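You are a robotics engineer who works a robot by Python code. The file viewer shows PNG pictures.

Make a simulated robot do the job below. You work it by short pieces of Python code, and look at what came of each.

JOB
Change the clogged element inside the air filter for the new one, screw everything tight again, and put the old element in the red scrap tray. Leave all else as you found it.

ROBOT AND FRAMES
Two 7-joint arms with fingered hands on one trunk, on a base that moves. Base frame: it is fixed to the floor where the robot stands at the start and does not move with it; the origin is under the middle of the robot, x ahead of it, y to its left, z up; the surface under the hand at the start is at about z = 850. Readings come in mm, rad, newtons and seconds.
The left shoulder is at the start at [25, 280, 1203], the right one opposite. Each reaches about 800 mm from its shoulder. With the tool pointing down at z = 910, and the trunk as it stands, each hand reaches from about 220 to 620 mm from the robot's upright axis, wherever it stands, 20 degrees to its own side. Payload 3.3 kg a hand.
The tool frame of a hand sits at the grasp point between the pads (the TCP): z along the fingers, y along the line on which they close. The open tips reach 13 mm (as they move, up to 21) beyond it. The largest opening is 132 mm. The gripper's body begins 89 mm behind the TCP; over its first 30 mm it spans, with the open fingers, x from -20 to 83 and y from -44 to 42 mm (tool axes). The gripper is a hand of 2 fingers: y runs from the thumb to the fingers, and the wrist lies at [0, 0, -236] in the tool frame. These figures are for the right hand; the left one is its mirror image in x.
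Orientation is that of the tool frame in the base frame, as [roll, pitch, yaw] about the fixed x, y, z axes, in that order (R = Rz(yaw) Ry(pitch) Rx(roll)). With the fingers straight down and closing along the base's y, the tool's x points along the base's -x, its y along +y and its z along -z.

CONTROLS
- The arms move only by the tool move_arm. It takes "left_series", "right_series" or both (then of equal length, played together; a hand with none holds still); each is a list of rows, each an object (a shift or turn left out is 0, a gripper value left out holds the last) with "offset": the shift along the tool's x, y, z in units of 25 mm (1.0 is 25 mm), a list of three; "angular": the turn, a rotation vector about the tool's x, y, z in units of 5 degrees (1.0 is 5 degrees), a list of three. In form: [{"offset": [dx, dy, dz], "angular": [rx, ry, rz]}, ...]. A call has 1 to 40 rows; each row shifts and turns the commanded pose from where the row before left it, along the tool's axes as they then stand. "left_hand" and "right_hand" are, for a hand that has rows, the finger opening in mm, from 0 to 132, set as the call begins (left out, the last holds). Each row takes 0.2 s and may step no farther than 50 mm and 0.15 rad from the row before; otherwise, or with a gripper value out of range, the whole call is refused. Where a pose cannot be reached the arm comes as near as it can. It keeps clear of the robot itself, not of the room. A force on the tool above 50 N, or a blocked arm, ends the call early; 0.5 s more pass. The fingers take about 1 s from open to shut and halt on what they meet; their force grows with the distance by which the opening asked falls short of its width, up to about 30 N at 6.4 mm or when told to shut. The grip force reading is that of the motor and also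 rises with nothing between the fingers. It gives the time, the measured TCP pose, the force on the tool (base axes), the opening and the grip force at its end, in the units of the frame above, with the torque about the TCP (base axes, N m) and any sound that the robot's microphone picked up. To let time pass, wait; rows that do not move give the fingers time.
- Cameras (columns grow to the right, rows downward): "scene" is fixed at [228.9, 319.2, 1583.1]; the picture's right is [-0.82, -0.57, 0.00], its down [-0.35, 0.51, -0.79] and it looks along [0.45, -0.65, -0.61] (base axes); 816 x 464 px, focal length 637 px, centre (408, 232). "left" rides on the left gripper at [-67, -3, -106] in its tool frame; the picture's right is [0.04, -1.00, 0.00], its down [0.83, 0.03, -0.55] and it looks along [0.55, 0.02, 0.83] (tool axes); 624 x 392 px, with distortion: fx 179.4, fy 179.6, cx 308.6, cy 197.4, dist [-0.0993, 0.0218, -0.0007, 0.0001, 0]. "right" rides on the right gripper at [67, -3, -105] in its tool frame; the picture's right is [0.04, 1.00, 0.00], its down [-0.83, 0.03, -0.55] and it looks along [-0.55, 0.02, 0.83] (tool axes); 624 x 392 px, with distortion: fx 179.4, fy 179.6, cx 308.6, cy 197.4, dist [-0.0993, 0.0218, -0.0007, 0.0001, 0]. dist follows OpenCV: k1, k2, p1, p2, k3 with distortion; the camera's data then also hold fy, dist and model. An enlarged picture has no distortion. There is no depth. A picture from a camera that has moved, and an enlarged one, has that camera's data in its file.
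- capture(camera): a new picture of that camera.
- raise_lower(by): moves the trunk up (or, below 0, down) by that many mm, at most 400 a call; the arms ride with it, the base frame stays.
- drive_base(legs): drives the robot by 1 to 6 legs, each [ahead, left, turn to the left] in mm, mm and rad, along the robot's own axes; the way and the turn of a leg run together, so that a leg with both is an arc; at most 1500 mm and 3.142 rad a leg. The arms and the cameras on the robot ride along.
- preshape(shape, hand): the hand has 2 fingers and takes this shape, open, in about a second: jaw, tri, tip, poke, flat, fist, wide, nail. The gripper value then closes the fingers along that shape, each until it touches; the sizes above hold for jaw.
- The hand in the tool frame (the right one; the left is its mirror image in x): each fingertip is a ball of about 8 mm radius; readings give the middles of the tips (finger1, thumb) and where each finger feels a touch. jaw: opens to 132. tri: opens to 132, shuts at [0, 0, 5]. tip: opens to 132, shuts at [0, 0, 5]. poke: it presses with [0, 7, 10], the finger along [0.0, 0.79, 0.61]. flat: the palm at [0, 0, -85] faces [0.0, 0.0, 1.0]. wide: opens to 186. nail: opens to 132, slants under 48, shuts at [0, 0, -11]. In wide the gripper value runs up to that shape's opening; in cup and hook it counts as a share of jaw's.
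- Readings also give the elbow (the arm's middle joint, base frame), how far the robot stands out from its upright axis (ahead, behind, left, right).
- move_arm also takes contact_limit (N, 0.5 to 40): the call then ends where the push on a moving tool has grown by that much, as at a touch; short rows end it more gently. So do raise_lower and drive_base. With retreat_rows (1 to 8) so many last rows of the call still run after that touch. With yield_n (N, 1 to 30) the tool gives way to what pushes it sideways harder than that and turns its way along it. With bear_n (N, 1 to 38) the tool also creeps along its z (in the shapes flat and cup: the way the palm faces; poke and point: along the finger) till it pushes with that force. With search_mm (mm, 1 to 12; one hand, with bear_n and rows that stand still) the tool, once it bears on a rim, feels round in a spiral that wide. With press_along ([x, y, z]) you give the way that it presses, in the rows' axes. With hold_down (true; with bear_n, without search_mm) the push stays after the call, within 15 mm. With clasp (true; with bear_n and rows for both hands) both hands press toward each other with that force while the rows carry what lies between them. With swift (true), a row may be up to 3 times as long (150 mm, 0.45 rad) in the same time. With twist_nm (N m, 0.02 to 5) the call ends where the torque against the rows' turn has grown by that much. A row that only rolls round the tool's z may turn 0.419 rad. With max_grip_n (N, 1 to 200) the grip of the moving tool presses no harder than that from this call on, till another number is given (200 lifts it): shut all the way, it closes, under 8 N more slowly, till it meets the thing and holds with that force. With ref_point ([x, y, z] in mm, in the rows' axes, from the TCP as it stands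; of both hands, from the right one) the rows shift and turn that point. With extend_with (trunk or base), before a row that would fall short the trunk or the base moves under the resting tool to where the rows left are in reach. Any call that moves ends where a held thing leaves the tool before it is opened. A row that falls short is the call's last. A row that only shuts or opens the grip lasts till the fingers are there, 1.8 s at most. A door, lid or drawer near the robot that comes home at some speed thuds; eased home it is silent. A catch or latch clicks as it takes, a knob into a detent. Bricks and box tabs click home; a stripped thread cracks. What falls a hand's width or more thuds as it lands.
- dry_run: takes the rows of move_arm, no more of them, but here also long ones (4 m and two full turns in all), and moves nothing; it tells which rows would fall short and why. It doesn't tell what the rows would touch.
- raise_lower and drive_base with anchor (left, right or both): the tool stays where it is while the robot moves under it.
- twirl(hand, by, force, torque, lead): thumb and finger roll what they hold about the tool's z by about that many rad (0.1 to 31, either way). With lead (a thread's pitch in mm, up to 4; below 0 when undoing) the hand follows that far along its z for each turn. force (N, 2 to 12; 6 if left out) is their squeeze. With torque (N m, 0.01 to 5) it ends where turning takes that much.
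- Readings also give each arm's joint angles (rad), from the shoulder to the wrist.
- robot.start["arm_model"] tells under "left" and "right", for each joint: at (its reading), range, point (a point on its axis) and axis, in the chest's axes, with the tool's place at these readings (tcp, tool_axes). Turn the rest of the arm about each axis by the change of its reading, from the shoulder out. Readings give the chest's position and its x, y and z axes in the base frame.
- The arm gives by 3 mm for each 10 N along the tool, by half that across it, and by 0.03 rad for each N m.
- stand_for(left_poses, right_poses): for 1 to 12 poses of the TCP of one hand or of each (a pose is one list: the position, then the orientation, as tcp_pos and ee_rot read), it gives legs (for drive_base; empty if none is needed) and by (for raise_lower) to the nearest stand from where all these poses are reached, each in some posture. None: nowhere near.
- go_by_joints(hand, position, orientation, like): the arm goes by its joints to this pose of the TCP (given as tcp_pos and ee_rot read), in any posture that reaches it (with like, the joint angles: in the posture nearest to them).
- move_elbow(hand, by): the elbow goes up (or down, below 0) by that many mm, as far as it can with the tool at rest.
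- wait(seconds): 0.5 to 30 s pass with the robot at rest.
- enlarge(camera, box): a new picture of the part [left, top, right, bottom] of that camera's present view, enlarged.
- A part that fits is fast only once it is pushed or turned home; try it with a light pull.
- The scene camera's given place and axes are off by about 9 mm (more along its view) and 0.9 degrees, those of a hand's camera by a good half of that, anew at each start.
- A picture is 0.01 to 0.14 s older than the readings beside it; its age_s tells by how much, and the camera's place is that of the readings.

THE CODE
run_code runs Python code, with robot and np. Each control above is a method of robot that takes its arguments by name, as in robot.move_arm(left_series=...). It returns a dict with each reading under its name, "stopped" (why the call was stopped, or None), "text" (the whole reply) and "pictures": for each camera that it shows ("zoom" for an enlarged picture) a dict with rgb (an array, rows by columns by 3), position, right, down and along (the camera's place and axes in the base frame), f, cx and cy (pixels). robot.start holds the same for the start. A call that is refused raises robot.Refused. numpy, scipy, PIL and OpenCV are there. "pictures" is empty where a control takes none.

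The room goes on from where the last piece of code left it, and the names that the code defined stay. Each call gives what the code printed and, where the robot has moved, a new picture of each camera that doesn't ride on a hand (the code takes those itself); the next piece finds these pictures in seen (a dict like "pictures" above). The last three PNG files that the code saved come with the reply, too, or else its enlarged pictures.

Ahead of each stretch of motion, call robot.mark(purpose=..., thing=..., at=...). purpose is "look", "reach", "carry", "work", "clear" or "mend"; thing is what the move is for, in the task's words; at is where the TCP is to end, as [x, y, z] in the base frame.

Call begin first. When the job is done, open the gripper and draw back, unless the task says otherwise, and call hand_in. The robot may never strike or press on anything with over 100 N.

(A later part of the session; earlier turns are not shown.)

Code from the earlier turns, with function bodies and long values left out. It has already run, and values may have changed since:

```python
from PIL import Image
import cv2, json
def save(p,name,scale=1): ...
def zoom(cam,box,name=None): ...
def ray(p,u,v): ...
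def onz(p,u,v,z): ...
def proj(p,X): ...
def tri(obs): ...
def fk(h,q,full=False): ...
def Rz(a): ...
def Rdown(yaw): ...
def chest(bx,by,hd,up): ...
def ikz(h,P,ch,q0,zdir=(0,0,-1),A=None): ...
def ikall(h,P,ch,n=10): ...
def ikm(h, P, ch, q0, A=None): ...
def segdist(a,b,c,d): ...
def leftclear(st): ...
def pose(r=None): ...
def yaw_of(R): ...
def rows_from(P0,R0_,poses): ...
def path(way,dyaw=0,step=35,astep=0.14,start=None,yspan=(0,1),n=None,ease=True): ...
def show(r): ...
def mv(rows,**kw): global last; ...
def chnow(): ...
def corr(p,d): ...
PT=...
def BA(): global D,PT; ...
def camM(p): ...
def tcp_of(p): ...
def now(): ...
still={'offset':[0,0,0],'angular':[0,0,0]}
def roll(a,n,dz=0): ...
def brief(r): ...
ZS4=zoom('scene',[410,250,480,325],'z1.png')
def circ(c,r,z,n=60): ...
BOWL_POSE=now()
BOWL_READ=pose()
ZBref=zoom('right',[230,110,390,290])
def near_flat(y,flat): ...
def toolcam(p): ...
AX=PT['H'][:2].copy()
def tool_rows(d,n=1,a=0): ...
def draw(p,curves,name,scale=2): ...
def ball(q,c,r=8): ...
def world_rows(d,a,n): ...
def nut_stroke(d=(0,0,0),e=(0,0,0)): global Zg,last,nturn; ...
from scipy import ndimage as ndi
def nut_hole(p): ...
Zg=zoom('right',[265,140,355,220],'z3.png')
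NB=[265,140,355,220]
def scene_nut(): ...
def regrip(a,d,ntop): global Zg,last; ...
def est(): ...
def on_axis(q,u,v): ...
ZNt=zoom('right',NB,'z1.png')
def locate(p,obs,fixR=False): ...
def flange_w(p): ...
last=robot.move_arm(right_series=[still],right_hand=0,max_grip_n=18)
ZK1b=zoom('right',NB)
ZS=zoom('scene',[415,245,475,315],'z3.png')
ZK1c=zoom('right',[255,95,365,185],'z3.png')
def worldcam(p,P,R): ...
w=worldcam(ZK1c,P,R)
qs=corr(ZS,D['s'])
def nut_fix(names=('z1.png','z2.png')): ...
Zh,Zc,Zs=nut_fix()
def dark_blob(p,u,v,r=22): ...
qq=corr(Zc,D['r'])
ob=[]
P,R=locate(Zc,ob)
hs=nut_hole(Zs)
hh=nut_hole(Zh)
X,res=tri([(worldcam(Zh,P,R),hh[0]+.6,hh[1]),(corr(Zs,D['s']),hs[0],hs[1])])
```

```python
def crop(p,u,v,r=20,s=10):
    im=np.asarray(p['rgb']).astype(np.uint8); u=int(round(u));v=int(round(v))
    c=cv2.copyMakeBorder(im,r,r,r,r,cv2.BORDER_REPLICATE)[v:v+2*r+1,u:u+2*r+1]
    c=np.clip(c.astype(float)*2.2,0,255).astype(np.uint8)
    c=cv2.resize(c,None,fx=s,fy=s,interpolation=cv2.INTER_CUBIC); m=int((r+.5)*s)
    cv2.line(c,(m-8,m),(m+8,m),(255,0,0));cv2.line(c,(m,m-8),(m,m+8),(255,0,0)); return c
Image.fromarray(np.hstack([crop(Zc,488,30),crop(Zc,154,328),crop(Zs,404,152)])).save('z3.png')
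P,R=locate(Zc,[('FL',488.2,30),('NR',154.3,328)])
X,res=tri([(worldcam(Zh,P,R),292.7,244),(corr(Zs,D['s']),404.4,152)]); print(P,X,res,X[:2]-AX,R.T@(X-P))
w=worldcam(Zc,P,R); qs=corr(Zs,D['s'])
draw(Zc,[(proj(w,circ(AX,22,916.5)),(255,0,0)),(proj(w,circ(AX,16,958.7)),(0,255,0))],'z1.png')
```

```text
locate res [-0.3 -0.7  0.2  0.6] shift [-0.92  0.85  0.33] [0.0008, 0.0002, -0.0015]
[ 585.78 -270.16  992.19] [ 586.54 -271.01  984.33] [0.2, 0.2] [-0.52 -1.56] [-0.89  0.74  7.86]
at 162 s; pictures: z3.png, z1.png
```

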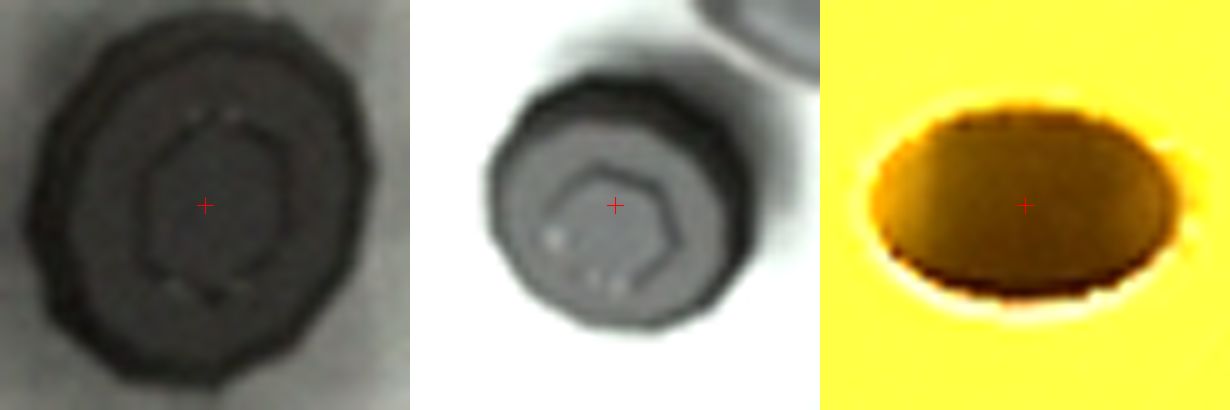

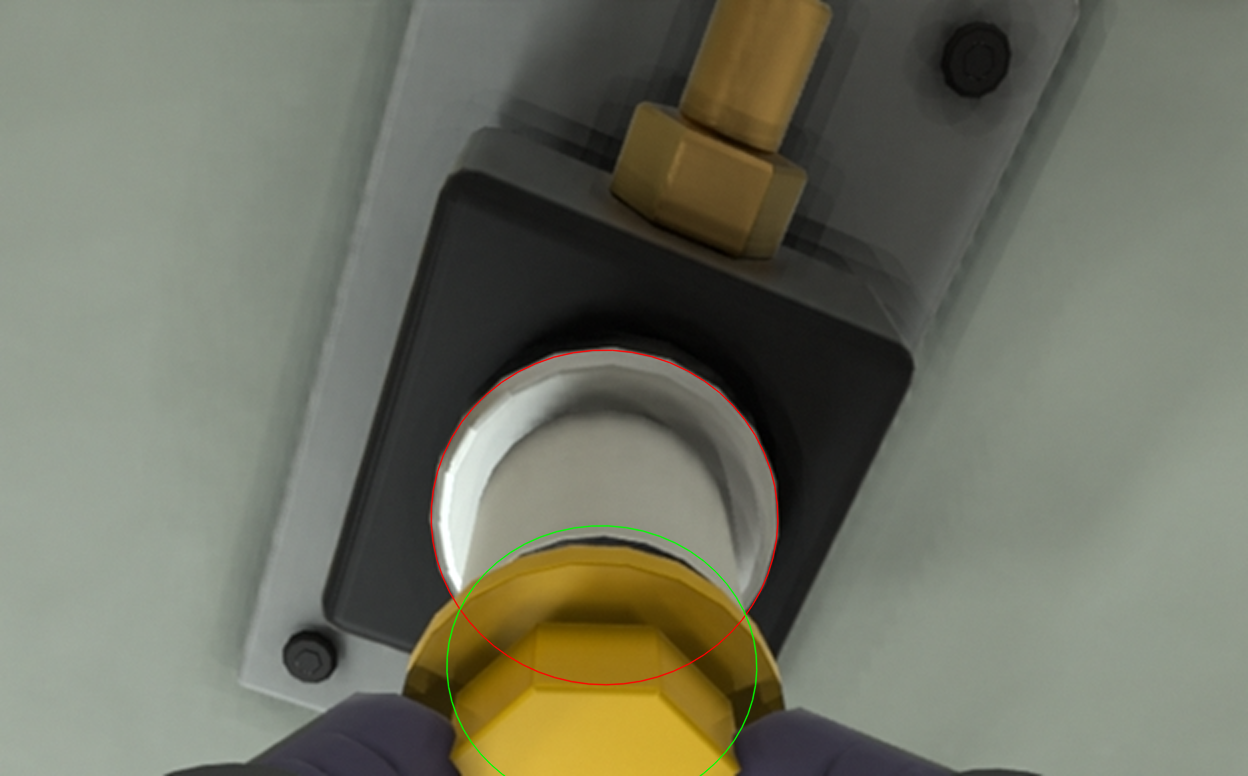

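```python
mv(world_rows([0.45,0.95,-1.0],0,1))
Zs=zoom('scene',[415,245,475,315]); hs=nut_hole(Zs); print(hs,on_axis(corr(Zs,D['s']),hs[0],hs[1]))
mv(tool_rows([0,0,6],5),contact_limit=2.5)
Zh,Zc,Zs=nut_fix(); hs=nut_hole(Zs); print(hs,on_axis(corr(Zs,D['s']),hs[0],hs[1]),nut_hole(Zh),now()[0])
```

```text
t 162.7 stop: None | P [ 587.2 -268.3  990. ] rot [3.141, 0.001, 1.6] F [0.2, -0.8, 0.9] T [-0.01, 0.02, -0.05] open 22.4 g 17.8 tips [[0.4, 18.4, 5.2], [0.1, -17.9, 3.2]] q [2.119, 0.138, 1.672, 1.883, 1.23, 0.433, -2.793]
   >> right_touch: [[0.4, 13.0, 5.2], [0.0, -12.6, 4.6]] / right joints allow a turn about the tool's z of: [6.109, -0.175]
(np.float64(396.4314115308151), np.float64(156.3320079522863), np.int64(32), np.int64(20)) [ 587.59 -269.14  983.78]
t 164.0 stop: stopped in row 4 (right hand): the force on the tool changed by as much as was asked; the commanded pose now lies on the row's line, as far along as the tool got | P [ 586.5 -268.3  987.2] rot [3.141, 0.001, 1.6] F [-0.7, -0.4, -0.6] T [-0.02, -0.03, 0.02] open 22.5 g 17.8 tips [[0.4, 18.4, 5.2], [0.1, -17.9, 3.2]] q [2.11, 0.14, 1.677, 1.885, 1.229, 0.424, -2.794]
   >> right_touch: [[0.8, 12.3, 5.9], [0.7, -13.0, 4.0]] / right joints allow a turn about the tool's z of: [6.109, -0.175] / stopped in row 4 (right hand): the force on the tool changed by as much as was asked; the commanded pose now lies on the row's line, as far along as the tool got
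(np.float64(398.94499017681727), np.float64(167.94695481335953), np.int64(32), np.int64(21)) [ 587.07 -269.45  980.47] (np.float64(289.9716569767442), np.float64(244.42732558139534), np.int64(46), np.int64(38)) [ 587.39 -269.37  988.71]
at 164 s; pictures: scene, z1.png, z2.png
```

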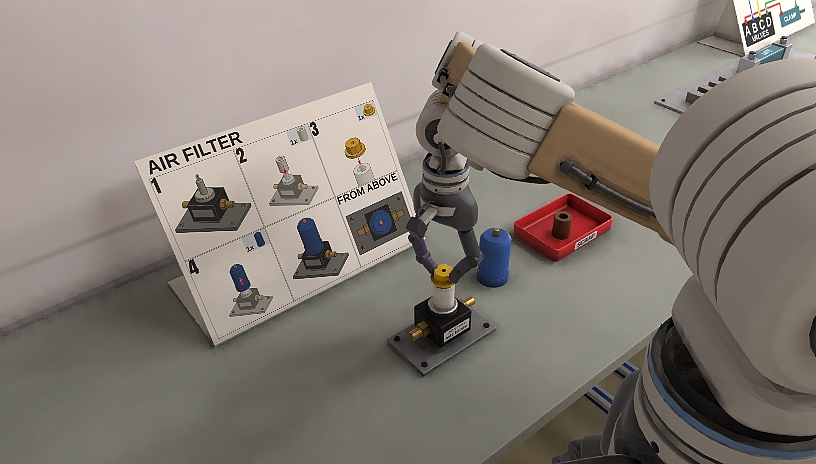

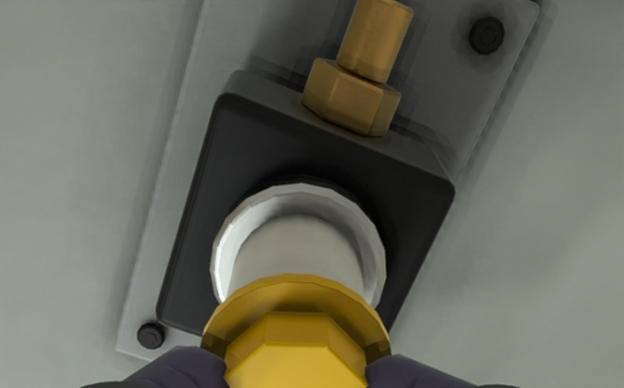

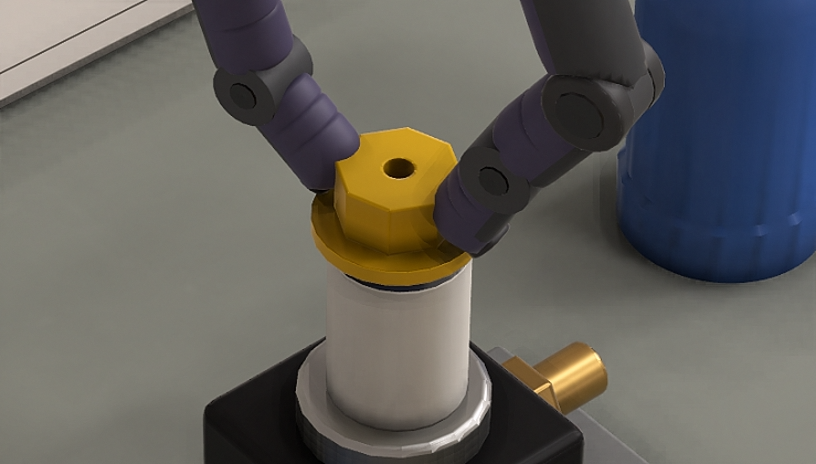

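```python
robot.mark(purpose='work',thing='nut (screw on)',at=[*AX,982])
def nut_z(name=None):
    Zs=zoom('scene',[415,245,475,315],name); hs=nut_hole(Zs)
    return None if not hs else on_axis(corr(Zs,D['s']),hs[0],hs[1])
mv(world_rows((0.3,0.4,0),5.498,15),bear_n=3,twist_nm=0.12)
son=5.498
print(nut_z('z2.png'),now()[0]); Zh=zoom('right',NB,'z1.png'); print(nut_hole(Zh))
```

```text
t 167.5 stop: None | P [ 586.  -268.9  985.1] rot [-3.14, 0.004, 2.384] F [-0.9, -1.4, 2.4] T [-0.02, -0.01, 0.06] open 22.4 g 18.3 tips [[0.4, 18.4, 5.2], [0.1, -17.9, 3.2]] q [2.51, 0.246, 2.089, 1.951, 0.538, 0.565, 2.51]
   >> right_touch: [[0.3, 13.5, 4.2], [-0.1, -12.5, 4.2]] / right joints allow a turn about the tool's z of: [0.524, -5.76]
[ 587.08 -269.44  979.57] [ 585.83 -268.37  986.98]
(np.float64(288.6585365853659), np.float64(243.82926829268294), np.int64(45), np.int64(37))
at 168 s; pictures: scene, z2.png, z1.png
```

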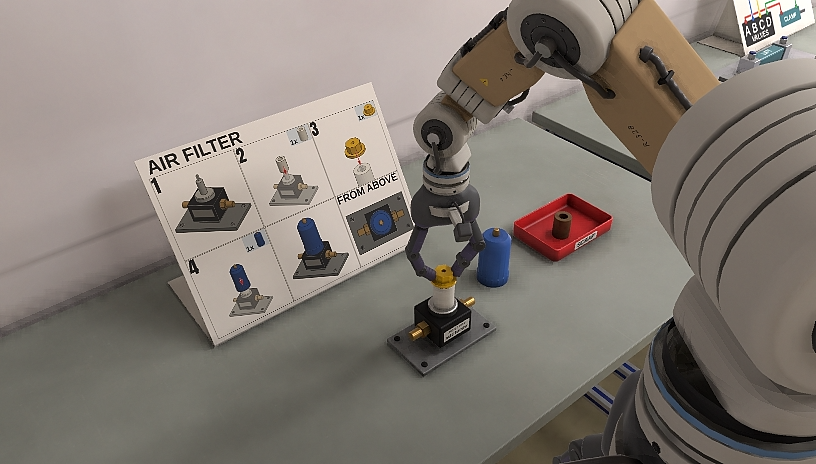

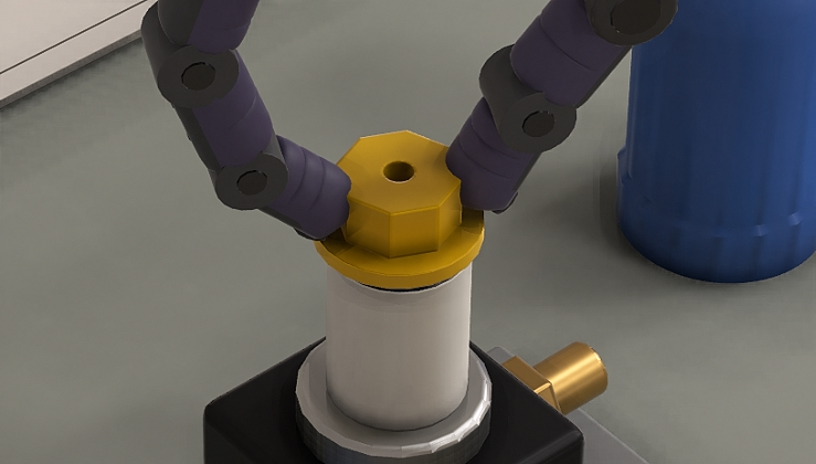

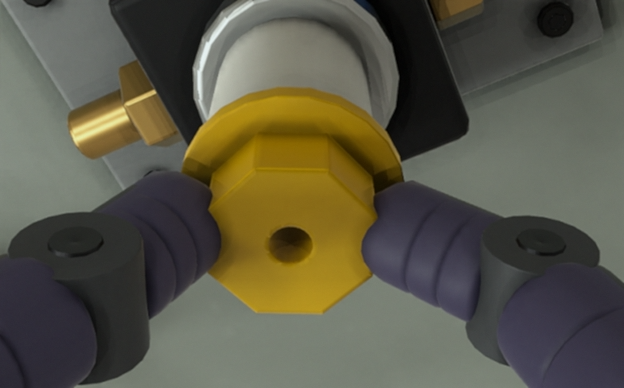

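```python
def regrip(a,d,ntop,grip=18):
    global last,Zg
    last=robot.move_arm(right_series=[still]+world_rows(d,a,int(np.ceil(abs(a)/.4))),right_hand=40)
    P=est()[0]; Zg=zoom('right',NB); h=nut_hole(Zg); dz=P[2]-ntop
    x=onz(toolcam(Zg),h[0],h[1],dz); c=np.array([x[0]-0.2,x[1]+0.2,dz-7.4]); print('  regrip err',c)
    assert np.abs(c).max()<4
    if np.abs(c).max()>1.0: robot.move_arm(right_series=tool_rows(c*np.array([.6,.6,.8]),1))
    last=robot.move_arm(right_series=[still],right_hand=0,max_grip_n=grip); brief(last)
nz=979.57
for k in range(4):
    regrip(-5.498,(-0.3,-0.4,0.8 if k==0 else 0),nz-0.2)
    last=robot.move_arm(right_series=world_rows((0.3,0.4,-0.875),5.498,14),twist_nm=0.12); brief(last)
    X=nut_z('z2.png'); print(k,X)
    if last['stopped'] or X is None: break
    son+=5.498; nz=X[2]
Zh=zoom('right',NB,'z1.png'); print(nut_hole(Zh),son)
```

```text
regrip err [ 0.12  0.48 -0.79]
t 172.9 None P [586.7, -269.0, 984.8] yaw 1.599 F [-1.4, -0.3, -0.8] T [0.0, -0.02, 0.04] o 21.6 g 18.1 q7 -2.798 touch [[-0.4, 14.7, 4.7], [0.2, -12.2, 5.5]]
t 176.1 None P [585.9, -268.2, 984.7] yaw 2.389 F [-0.7, -2.2, 0.5] T [-0.01, -0.02, 0.05] o 22.1 g 17.6 q7 2.449 touch [[0.6, 13.6, 3.9], [-0.3, -11.2, 4.0]]
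0 [ 587.09 -269.44  978.7 ]
  regrip err [-0.74  0.5  -0.42]
t 181.6 None P [586.1, -267.7, 985.4] yaw 1.599 F [-0.4, 0.2, 0.5] T [0.0, -0.18, 0.04] o 21.3 g 17.8 q7 -2.796 touch [[-3.3, 15.1, 10.8], [0.0, -12.3, 4.4]]
t 184.8 None P [587.5, -266.8, 984.1] yaw 2.385 F [0.4, -1.7, 2.6] T [0.08, -0.13, 0.02] o 21.5 g 17.6 q7 2.456 touch [[-3.1, 16.8, 10.7], [-0.2, -12.8, 4.0]]
1 [ 587.06 -269.45  977.79]
  regrip err [ 0.2   0.42 -2.22]
t 190.8 None P [588.0, -267.9, 983.0] yaw 1.601 F [1.0, 0.0, 0.4] T [0.01, -0.01, 0.04] o 23.0 g 18.3 q7 -2.793 touch [[-0.3, 12.5, 4.1], [-0.6, -12.1, 4.0]]
t 194.0 None P [588.8, -267.7, 982.9] yaw 2.385 F [-0.2, 0.6, -0.6] T [-0.05, 0.03, 0.04] o 22.9 g 18.3 q7 2.459 touch [[0.2, 13.3, 5.1], [-0.5, -13.9, 4.0]]
2 [ 587.07 -269.45  976.94]
  regrip err [-1.23 -0.4   0.46]
t 200.0 None P [586.9, -269.0, 983.8] yaw 1.599 F [-0.6, -0.1, 0.1] T [0.01, 0.01, 0.0] o 22.2 g 17.7 q7 -2.787 touch [[0.4, 13.7, 4.2], [-0.4, -12.4, 4.2]]
t 203.3 None P [587.4, -268.2, 982.8] yaw 2.382 F [-0.3, -0.9, 1.5] T [0.0, 0.0, 0.04] o 22.2 g 18.0 q7 2.454 touch [[-0.2, 13.0, 4.9], [-0.1, -13.0, 4.1]]
3 [ 587.08 -269.44  976.05]
(np.float64(290.0338316286389), np.float64(240.88355625491738), np.int64(45), np.int64(37)) 27.490000000000002
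at 203 s; pictures: scene, z2.png, z1.png
```

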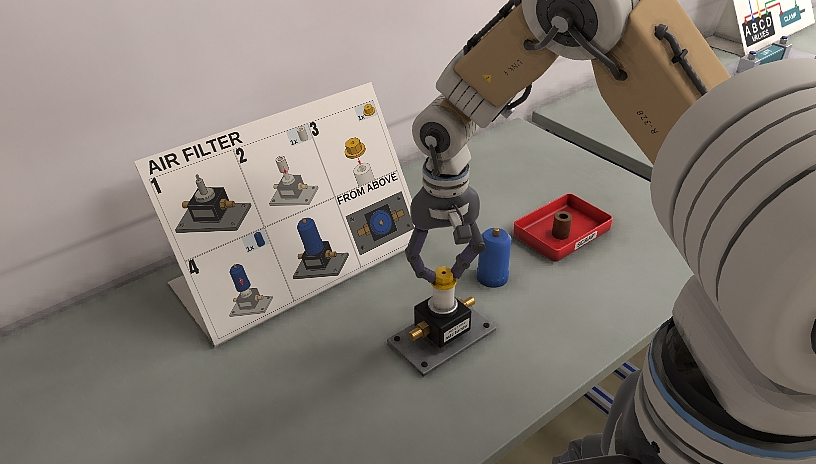

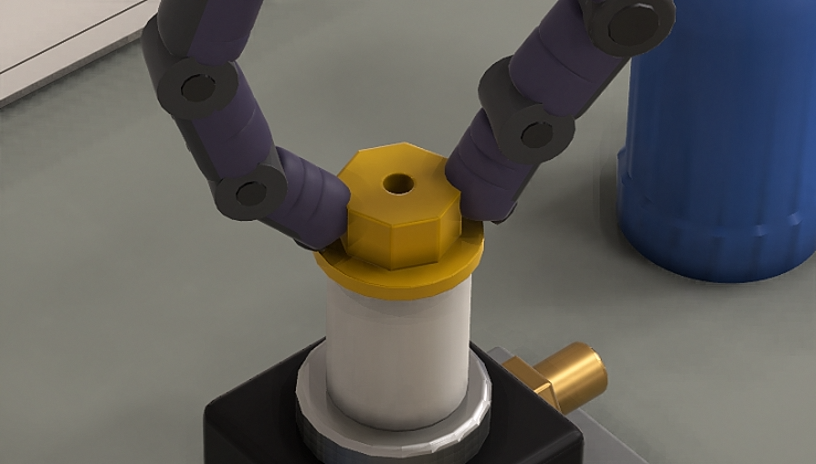

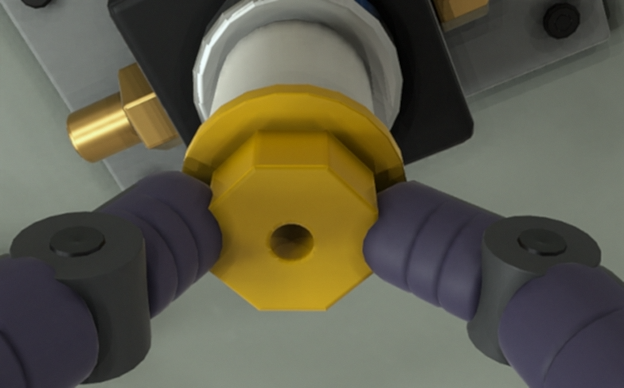

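```python
regrip(-5.498,(-0.3,-0.4,0),976.05-0.2,grip=24)
y_start=last['right_ee_rot'][2]
last=robot.move_arm(right_series=world_rows((0.2,0.25,-0.55),3.4,9),twist_nm=0.10); brief(last); print(nut_z())
if not last['stopped']:
    last=robot.move_arm(right_series=tool_rows((0,0,0.15),14,1.0),twist_nm=0.07); show(last); print(nut_z('z2.png'))
print('turned in this stroke',(y_start-last['right_ee_rot'][2])%(2*np.pi))
Zh=zoom('right',NB,'z1.png')
```

```text
regrip err [-0.73 -0.42 -0.85]
t 209.0 None P [587.3, -269.0, 981.8] yaw 1.598 F [-2.7, 0.6, 0.9] T [-0.03, -0.18, 0.01] o 21.0 g 24.0 q7 -2.794 touch [[-2.7, 16.3, 11.4], [0.2, -12.9, 4.0]]
t 211.3 None P [586.0, -268.9, 981.6] yaw -1.805 F [1.6, 3.8, 0.0] T [0.11, 0.14, 0.02] o 20.6 g 24.2 q7 0.471 touch [[-3.1, 17.1, 11.8], [0.5, -12.6, 3.6]]
[ 586.98 -269.5   975.52]
t 214.8 stop: stopped in row 14 (right hand): the torque grew by the amount asked; the commanded pose is now the measured one | P [ 585.9 -269.   981.5] rot [3.137, -0.005, -2.792] F [2.1, -0.2, -0.3] T [0.16, 0.03, 0.06] open 20.6 g 23.7 tips [[0.2, 19.5, 5.2], [-0.2, -18.6, 4.3]] q [2.485, 0.251, 2.077, 1.948, 0.571, 0.553, 1.407]
   >> right_touch: [[-3.1, 17.0, 12.3], [-0.2, -13.6, 4.6]] / right joints allow a turn about the tool's z of: [1.745, -4.538] / stopped in row 14 (right hand): the torque grew by the amount asked; the commanded pose is now the measured one
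None
turned in this stroke 4.39
at 215 s; pictures: scene, z2.png, z1.png
```

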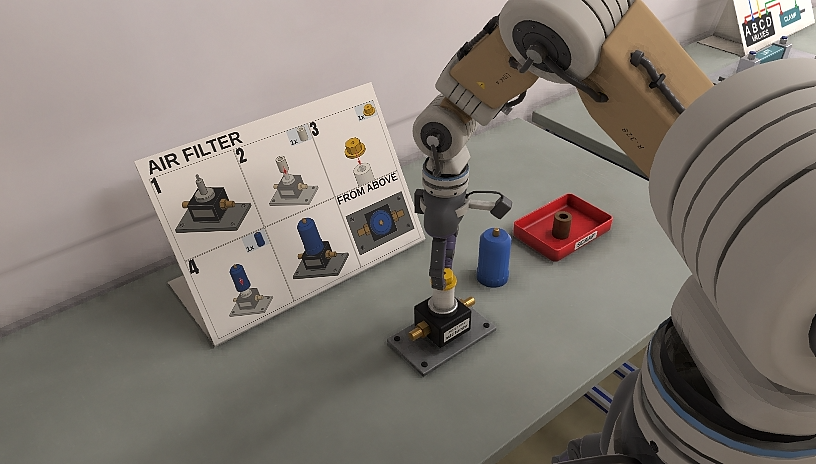

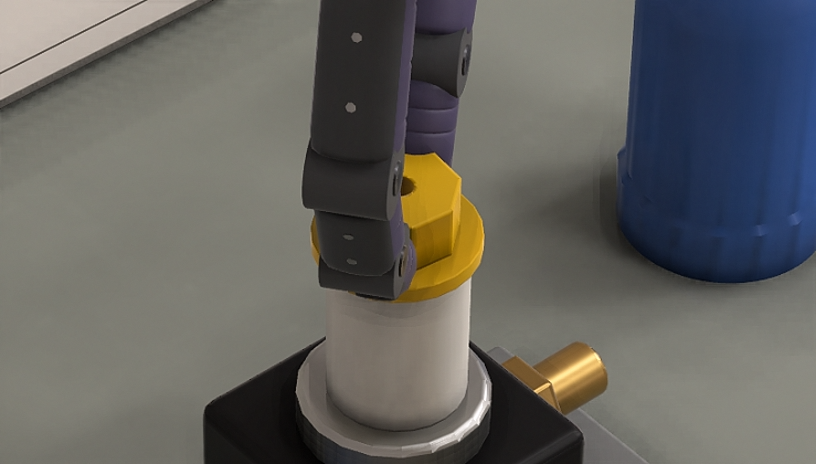

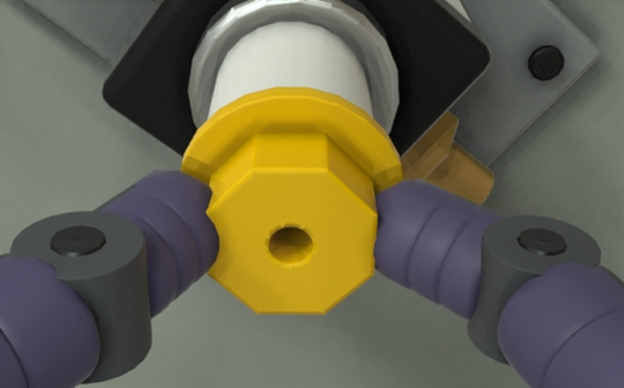

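```python
for k in range(3):
    last=robot.move_arm(right_series=roll(0.04,1),twist_nm=0.15); brief(last)
    if last['stopped'] or last['right_ft_torque'][2]>0.14: break
Zh2=zoom('right',NB,'z1.png')
```

```text
t 215.2 None P [585.9, -269.0, 981.5] yaw -2.825 F [0.9, -1.2, 0.8] T [0.14, 0.1, 0.12] o 20.6 g 23.8 q7 1.442 touch [[-2.9, 16.1, 11.6], [-0.9, -13.4, 4.3]]
t 215.8 None P [585.9, -268.9, 981.5] yaw -2.866 F [-0.8, -1.7, -0.8] T [0.14, 0.05, 0.14] o 20.6 g 24.2 q7 1.482 touch [[-4.3, 16.9, 11.7], [-0.1, -12.8, 3.7]]
t 216.2 None P [585.8, -269.0, 981.5] yaw -2.902 F [1.4, -1.4, 0.1] T [0.16, 0.03, 0.15] o 20.6 g 23.8 q7 1.518 touch [[-3.4, 17.1, 12.2], [0.1, -13.4, 4.6]]
at 216 s; pictures: scene, z1.png
```

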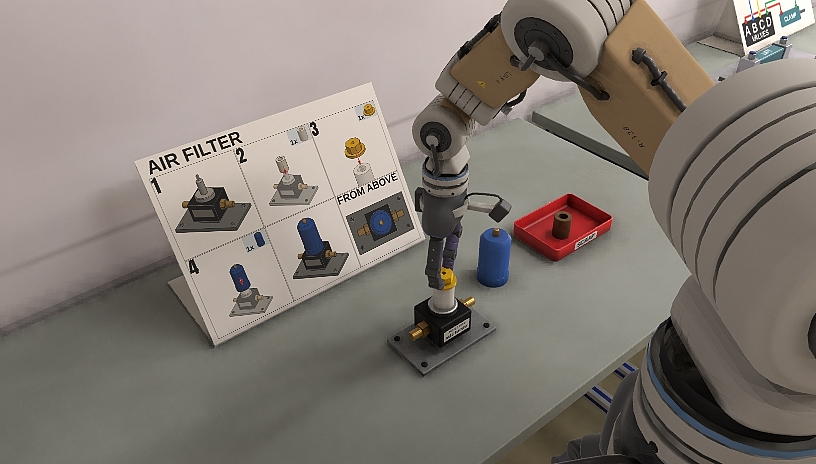

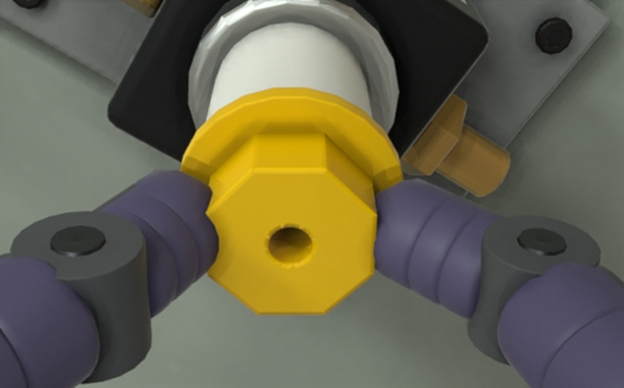

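```python
last=robot.move_arm(right_series=roll(0.14,3),twist_nm=0.09); show(last)
Zh2=zoom('right',NB,'z1.png')
```

```text
t 217.1 stop: None | P [ 585.7 -268.9  981.5] rot [3.14, -0.006, -3.044] F [0.2, -1.4, 0.0] T [0.21, 0.04, 0.16] open 20.6 g 23.8 tips [[0.2, 19.5, 5.2], [-0.2, -18.6, 4.3]] q [2.503, 0.26, 2.1, 1.948, 0.531, 0.56, 1.651]
   >> right_touch: [[-4.2, 17.4, 12.1], [0.6, -13.0, 4.8]] / right joints allow a turn about the tool's z of: [1.396, -4.887]
at 217 s; pictures: scene, z1.png
```

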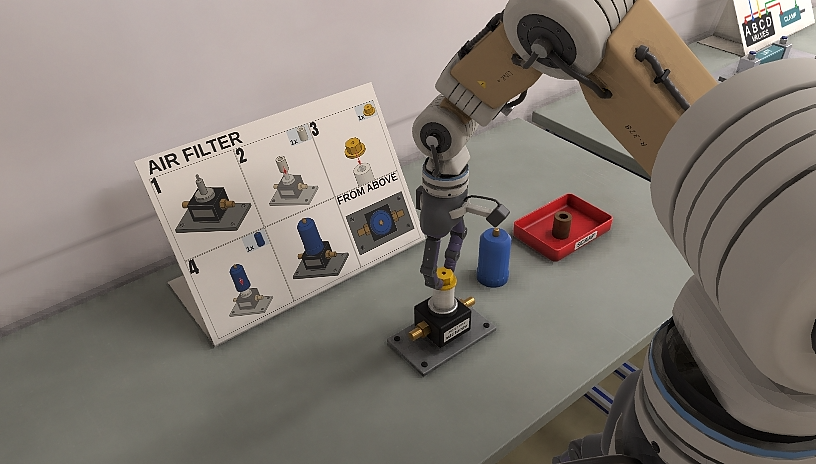

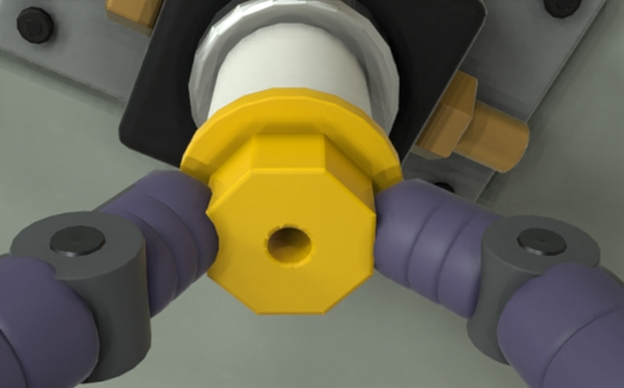

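```python
robot.mark(purpose='clear',thing='nut',at=[*AX,1010])
last=robot.move_arm(right_series=[still],right_hand=50,max_grip_n=200); brief(last)
Bp=(BOWL_POSE[0]+BOWL_READ[0]+[0.3,-1,0.5])/2; print(Bp)
robot.mark(purpose='reach',thing='bowl of the air filter',at=Bp.tolist())
P,R=est()
rows=path([[P[0],P[1],1015],[589,-380,1005],[Bp[0],Bp[1],990],[Bp[0],Bp[1],955]],start=(P,R),dyaw=-0.859-yaw_of(R),step=24,yspan=(0.06,1),astep=.148)
print(len(rows),robot.dry_run(right_series=rows)['text'])
mv(rows,right_hand=76); P,R=est(); print(P)
ZBw=zoom('right',[240,110,380,240],'z1.png')
ZS=zoom('scene',[415,245,475,315],'z2.png'); print(nut_z())
```

```text
t 218.3 None P [586.0, -268.5, 981.7] yaw -3.049 F [1.0, 0.4, -0.1] T [0.01, 0.01, -0.01] o 49.9 g 0.0 q7 1.658 touch None
[ 589.54 -435.89  898.52]
16 every row is in reach
right fingertips at the last pose, as now bent (base frame): [[565.0, -457.0, 948.0], [615.0, -413.0, 949.0]]
t 222.2 stop: None | P [ 589.5 -435.1  955. ] rot [-3.136, 0.001, -0.855] F [0.5, 0.2, -1.2] T [0.03, 0.02, -0.03] open 77.1 g 0.0 tips [[0.5, 46.5, 5.1], [-0.1, -46.2, 5.2]] q [2.313, 0.634, 1.635, 1.723, 0.962, 0.468, -0.752]
   >> right joints allow a turn about the tool's z of: [4.014, -2.443]
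[ 589.02 -436.24  955.68]
[ 587.04 -269.47  975.41]
at 222 s; pictures: scene, z1.png, z2.png
```

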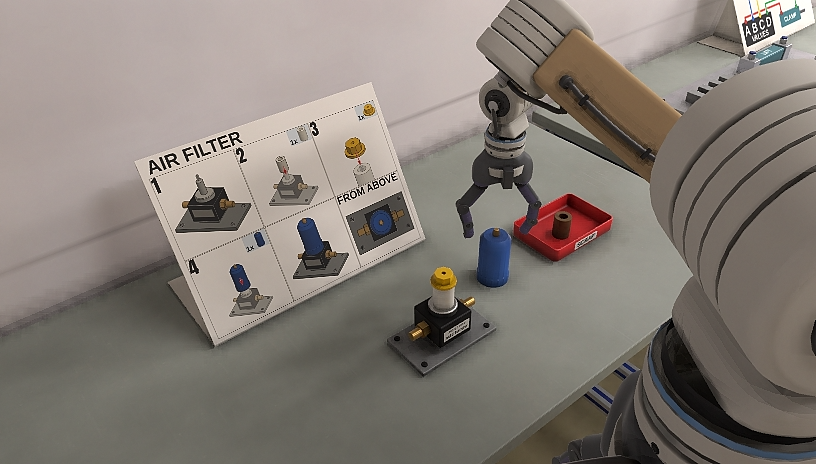

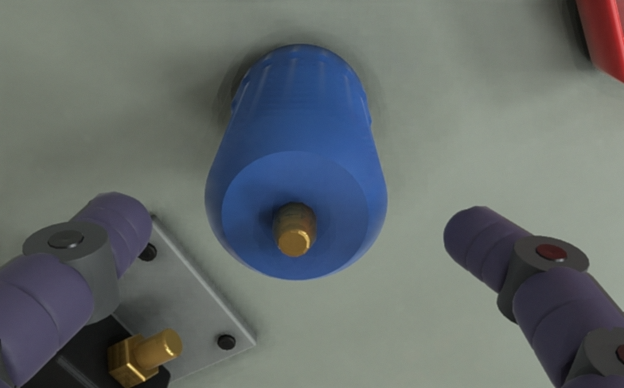

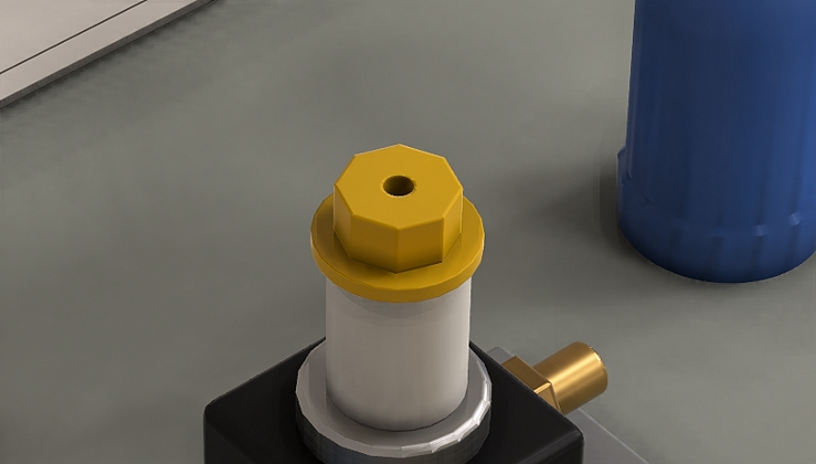

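```python
h=nut_hole(ZS4); print('nut at first',on_axis(corr(ZS4,D['s']),h[0],h[1]))
Zs=zoom('scene',[410,250,480,325]); h=nut_hole(Zs); print('nut now',on_axis(corr(Zs,D['s']),h[0],h[1]))
Zs=zoom('scene',[465,215,525,295],'z2.png')
t=toolcam(ZBw); P,R=est()
for z in (947,948.6,950): print(z,onz(t,293,243,P[2]-z))
print('bottom front',onz(t,302,43.5,P[2]-845.3))
save(ZBref,'z3.png')
```

```text
nut at first [ 586.97 -269.51  975.44]
nut now [ 586.99 -269.5   975.39]
947 [-2.27 -1.19  8.68]
948.6 [-1.28 -1.17  7.08]
950 [-0.42 -1.16  5.68]
bottom front [ 26.25  -0.9  110.38]
at 222 s; pictures: z2.png, z3.png
```

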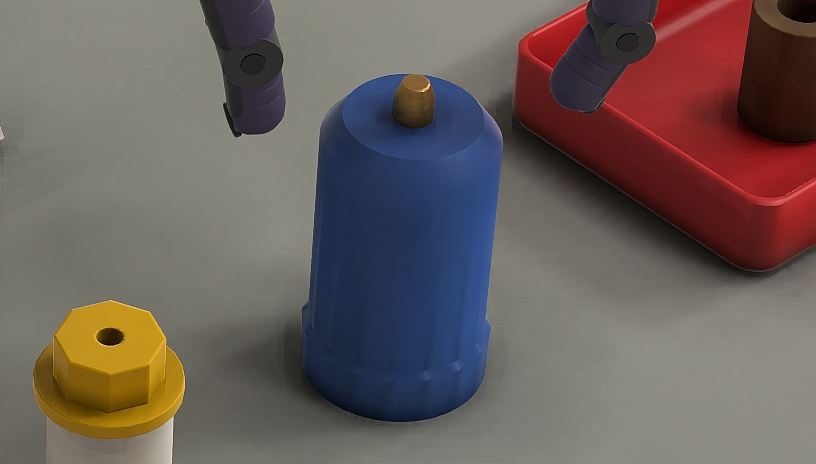

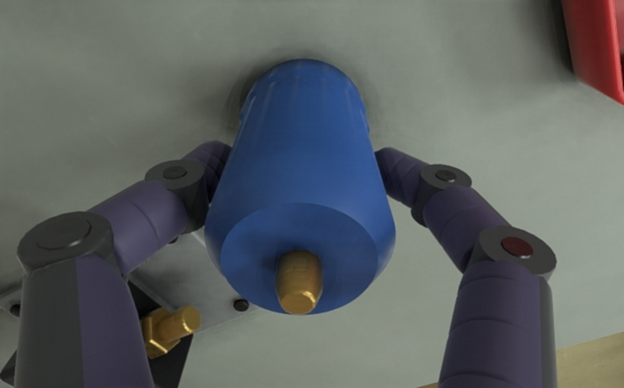

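```python
last=robot.move_arm(right_series=tool_rows([-0.8,-0.9,57.0],4),right_hand=70); brief(last)
Zb0=zoom('right',[230,110,390,290],'z1.png'); print(est()[0])
for z in (948.6,): print(onz(toolcam(ZBref),298,302,Bp[2]-z))
```

```text
t 223.3 None P [589.9, -435.5, 897.7] yaw -0.857 F [0.7, -0.6, -0.5] T [0.0, 0.02, 0.04] o 68.7 g 0.0 q7 -0.752 touch None
[ 590.12 -436.2   898.  ]
[  0.1    0.11 -50.08]
at 223 s; pictures: scene, z1.png
```

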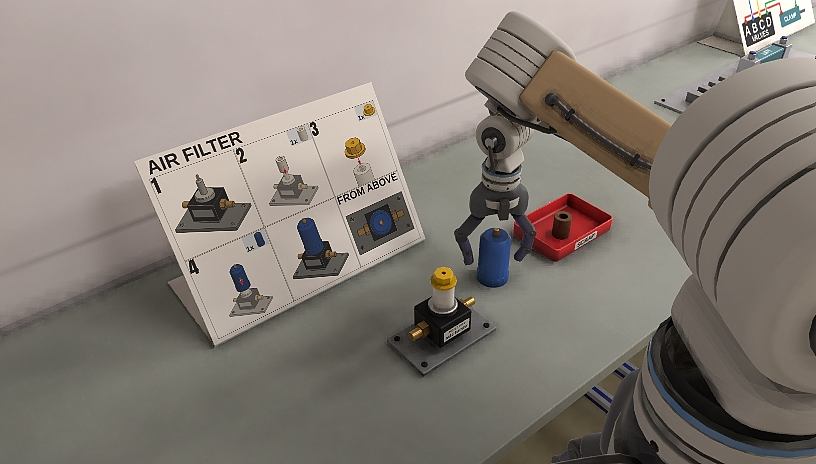

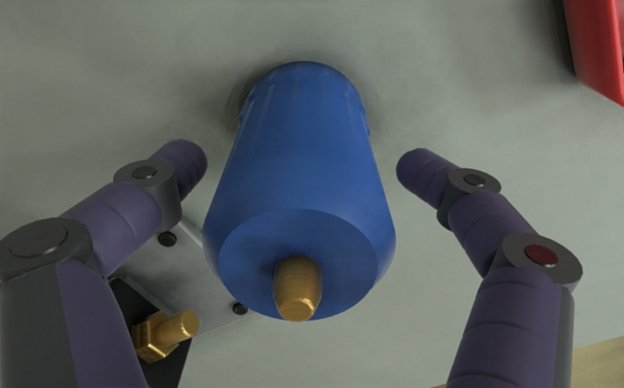

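```python
last=robot.move_arm(right_series=[still],right_hand=0,max_grip_n=200); brief(last)
Zb1=zoom('right',[230,110,390,290])
robot.mark(purpose='carry',thing='bowl onto the filter',at=[*AX,972])
P,R=est(); zb_off=P[2]-845.3
rows=path([[P[0],P[1],985],[588,-370,1052],[*AX,1058],[*AX,1040]],start=(P,R),dyaw=1.5-yaw_of(R),step=24,yspan=(0.08,.95),astep=.146)
print(len(rows),robot.dry_run(right_series=rows)['text'])
mv(rows); print(est()[0],zb_off)
Zb2=zoom('right',[230,110,390,290],'z1.png')
Zc=zoom('right',[255,75,365,165],'z2.png')
Zs=zoom('scene',[405,185,485,315],'z3.png')
```

```text
t 224.6 None P [589.8, -435.3, 897.8] yaw -0.857 F [-0.2, 0.5, -0.3] T [0.02, 0.04, -0.05] o 47.4 g 29.7 q7 -0.754 touch [[0.3, 26.4, 4.8], [0.2, -26.1, 3.7]]
19 every row is in reach
right fingertips at the last pose, as now bent (base frame): [[618.0, -269.0, 1033.0], [556.0, -265.0, 1034.0]]
t 228.9 stop: None | P [ 586.5 -266.7 1039.9] rot [-3.139, 0.004, 1.496] F [-0.1, -0.5, -2.5] T [0.04, 0.02, -0.03] open 46.8 g 30.0 tips [[0.6, 30.7, 4.2], [0.1, -31.1, 3.5]] q [2.269, 0.106, 1.655, 1.848, 1.199, 0.595, -2.66]
   >> right_touch: [[-0.1, 27.9, 5.1], [0.1, -26.0, 4.2]] / right joints allow a turn about the tool's z of: [6.109, -0.349]
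[ 587.07 -268.13 1040.1 ] 52.79736420901588
at 229 s; pictures: scene, z1.png, z2.png, z3.png
```

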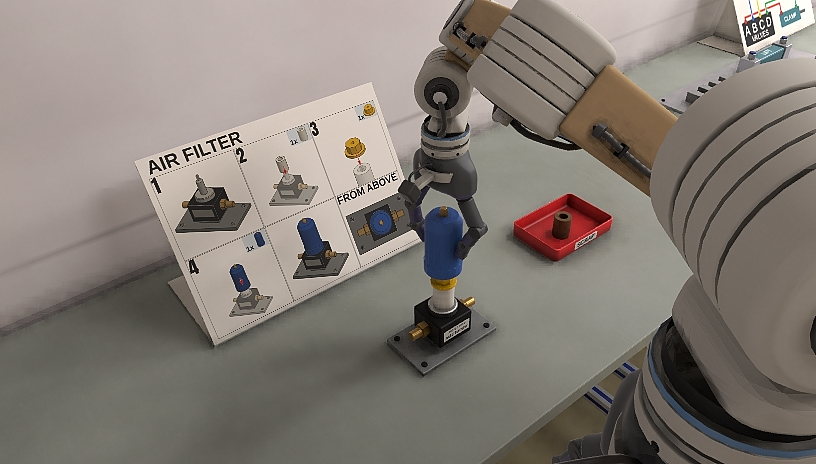

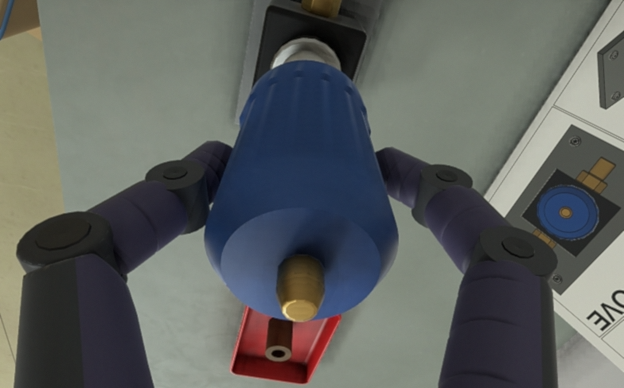

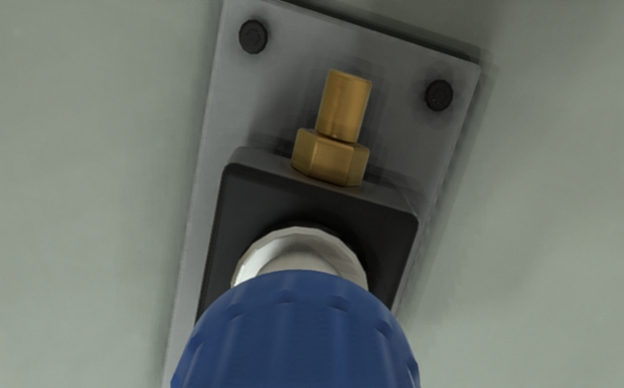

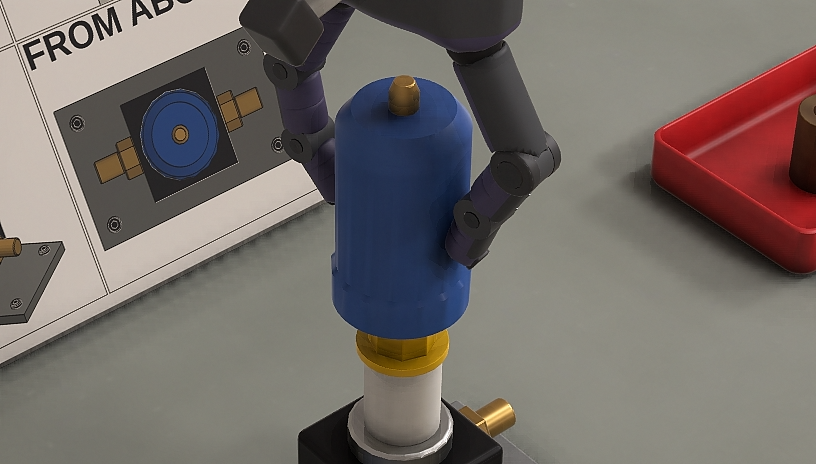

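```python
P,R=locate(Zc,[('NL',253.5,36),('FL',439.3,95.5)])
qs=corr(Zs,D['s'])
X,res=tri([(worldcam(Zb2,P,R),298.5,310),(qs,403.5,81.5)]); print(P,'nipple',X,res,X[:2]-AX,R.T@(X-P))
w=worldcam(Zc,P,R); print('bottom front',R.T@(onz(w,301,269,P[2]-52.8)-P))
zb=X[2]-103.3
draw(Zs,[(proj(qs,circ(AX,27,zb)),(255,0,0)),(proj(qs,circ(AX,4,X[2])),(255,0,0)),(proj(qs,circ(AX,19,958.7)),(0,255,0))],'z2.png')
draw(Zc,[(proj(w,circ(AX,27,zb)),(255,0,0)),(proj(w,circ(AX,22,916.5)),(0,255,0))],'z1.png')
```

```text
locate res [ 0.4  0.1 -0.4 -0.5] shift [ 0.03  1.06 -0.41] [0.0001, 0.0007, -0.0003]
[ 587.38 -267.49 1039.38] nipple [ 587.85 -266.81 1092.03] [0.0, 0.0] [0.8  2.64] [  0.59   0.28 -52.65]
bottom front [26.64  0.31 52.74]
at 229 s; pictures: z2.png, z1.png
```

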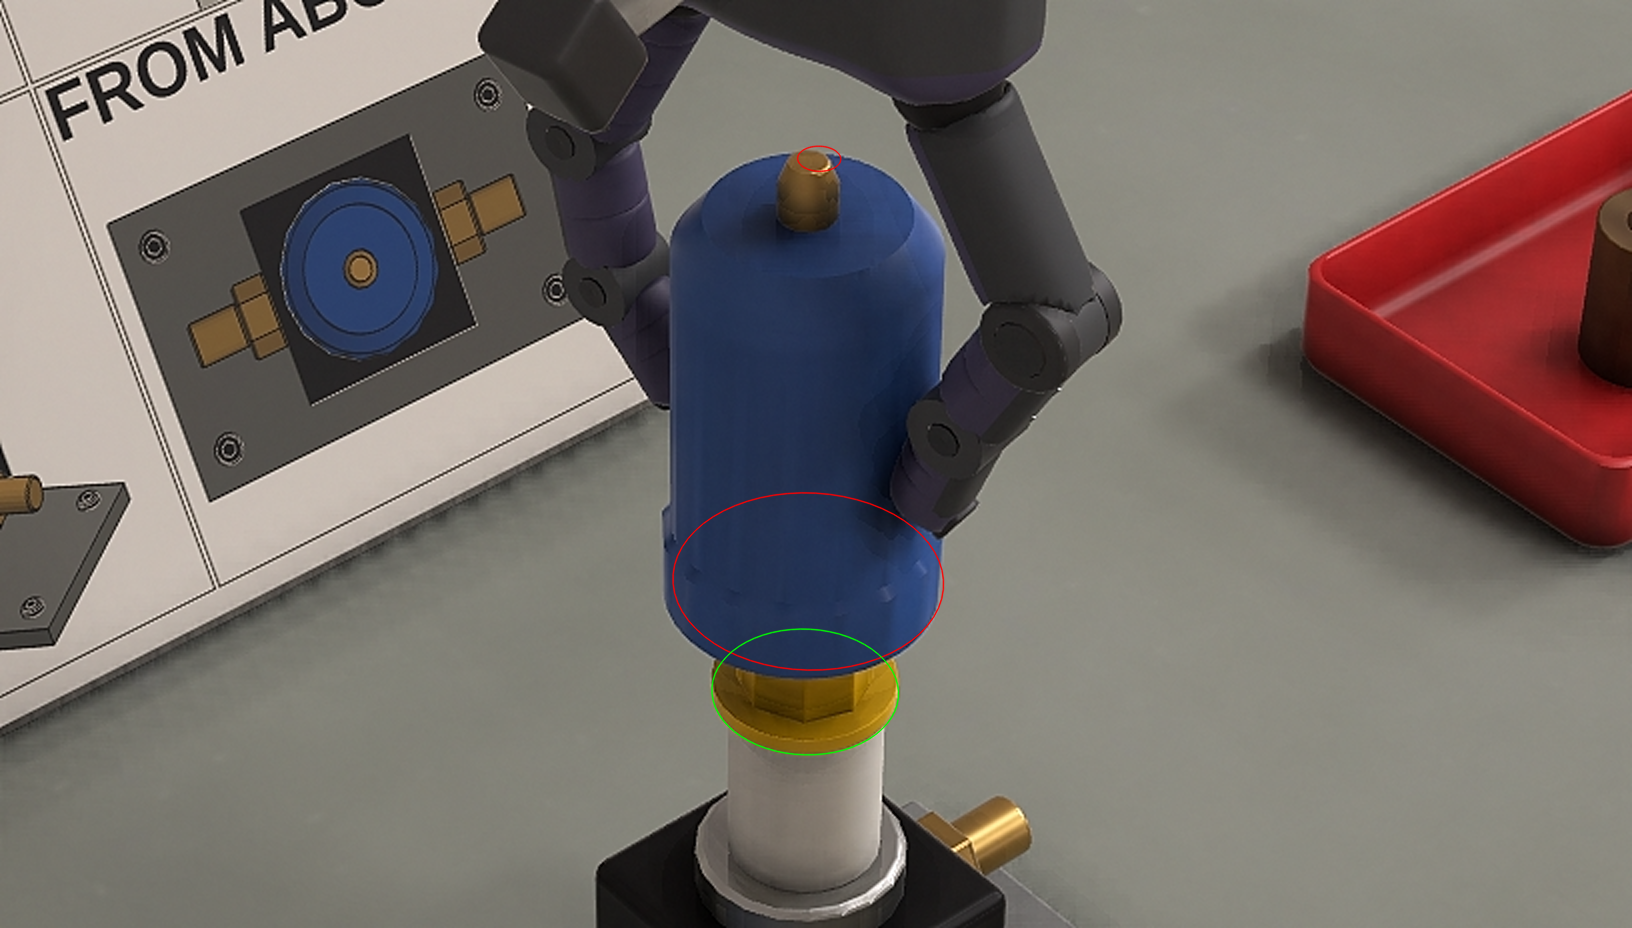

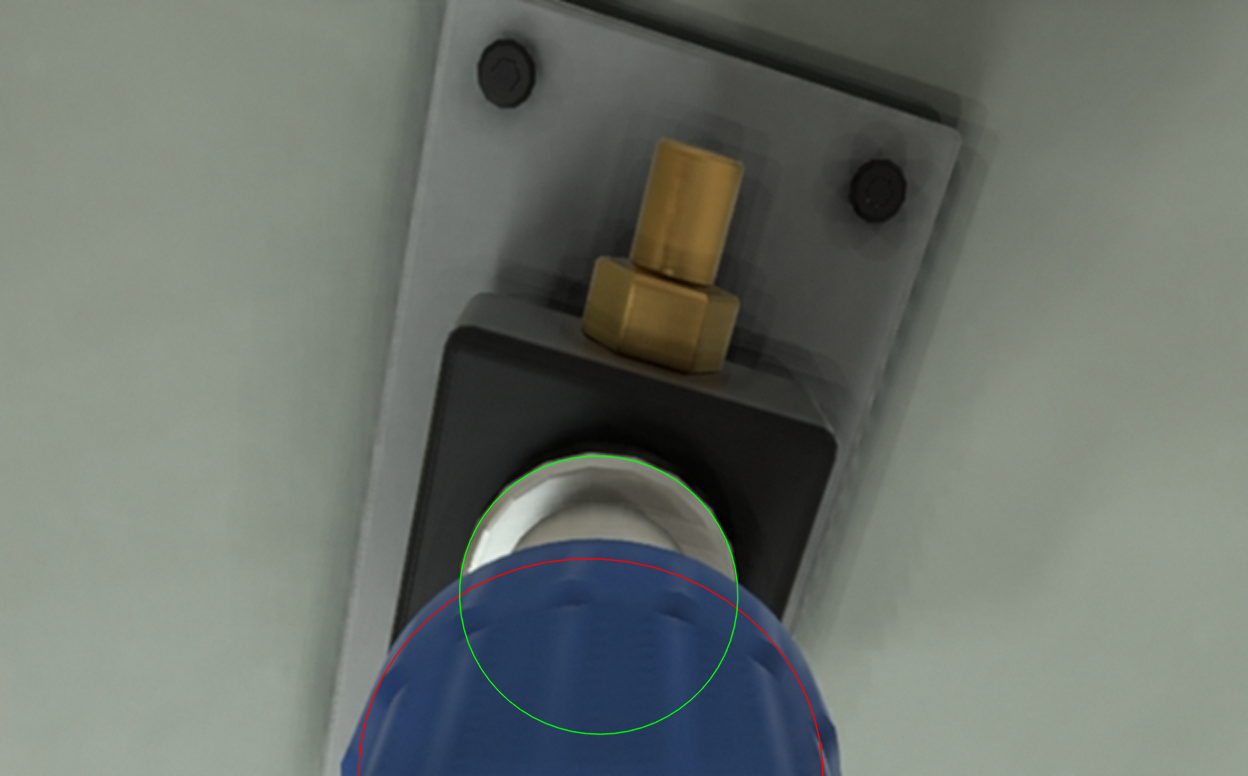

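```python
mv(world_rows([-0.5,-1.7,-8],0,1))
mv(tool_rows([0,0,54],7),contact_limit=5)
Zb2=zoom('right',[230,110,390,290])
Zc=zoom('right',[245,75,375,215])
Zs=zoom('scene',[405,225,485,345],'z3.png')
qq=corr(Zc,D['r']); pr={k:proj(qq,PT[k])[0] for k in ('NL','NR','FL','FR')}; print(pr)
save(Zc,'z1.png',2); save(Zb2,'z2.png')
```

```text
t 229.6 stop: None | P [ 587.3 -268.2 1029.4] rot [-3.139, 0.004, 1.496] F [0.2, 0.5, -1.3] T [-0.02, 0.01, 0.01] open 46.8 g 30.1 tips [[0.6, 30.7, 4.2], [0.1, -31.1, 3.5]] q [2.248, 0.117, 1.66, 1.861, 1.192, 0.569, -2.676]
   >> right_touch: [[-0.3, 27.5, 5.4], [0.1, -26.4, 3.7]] / right joints allow a turn about the tool's z of: [6.109, -0.349]
t 232.1 stop: None | P [ 586.6 -268.4  977.1] rot [-3.14, 0.005, 1.495] F [-0.2, -0.4, -1.9] T [0.02, -0.01, 0.02] open 46.8 g 30.3 tips [[0.6, 30.7, 4.2], [0.1, -31.1, 3.5]] q [2.122, 0.155, 1.735, 1.894, 1.157, 0.415, -2.709]
   >> right_touch: [[0.0, 26.8, 4.9], [0.0, -25.8, 3.3]] / right joints allow a turn about the tool's z of: [6.109, -0.349]
{'NL': array([263.59,  15.98]), 'NR': array([215.2, 290.2]), 'FL': array([418.8 ,  65.34]), 'FR': array([332.01, 316.63])}
at 232 s; pictures: scene, z3.png, z1.png, z2.png
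```

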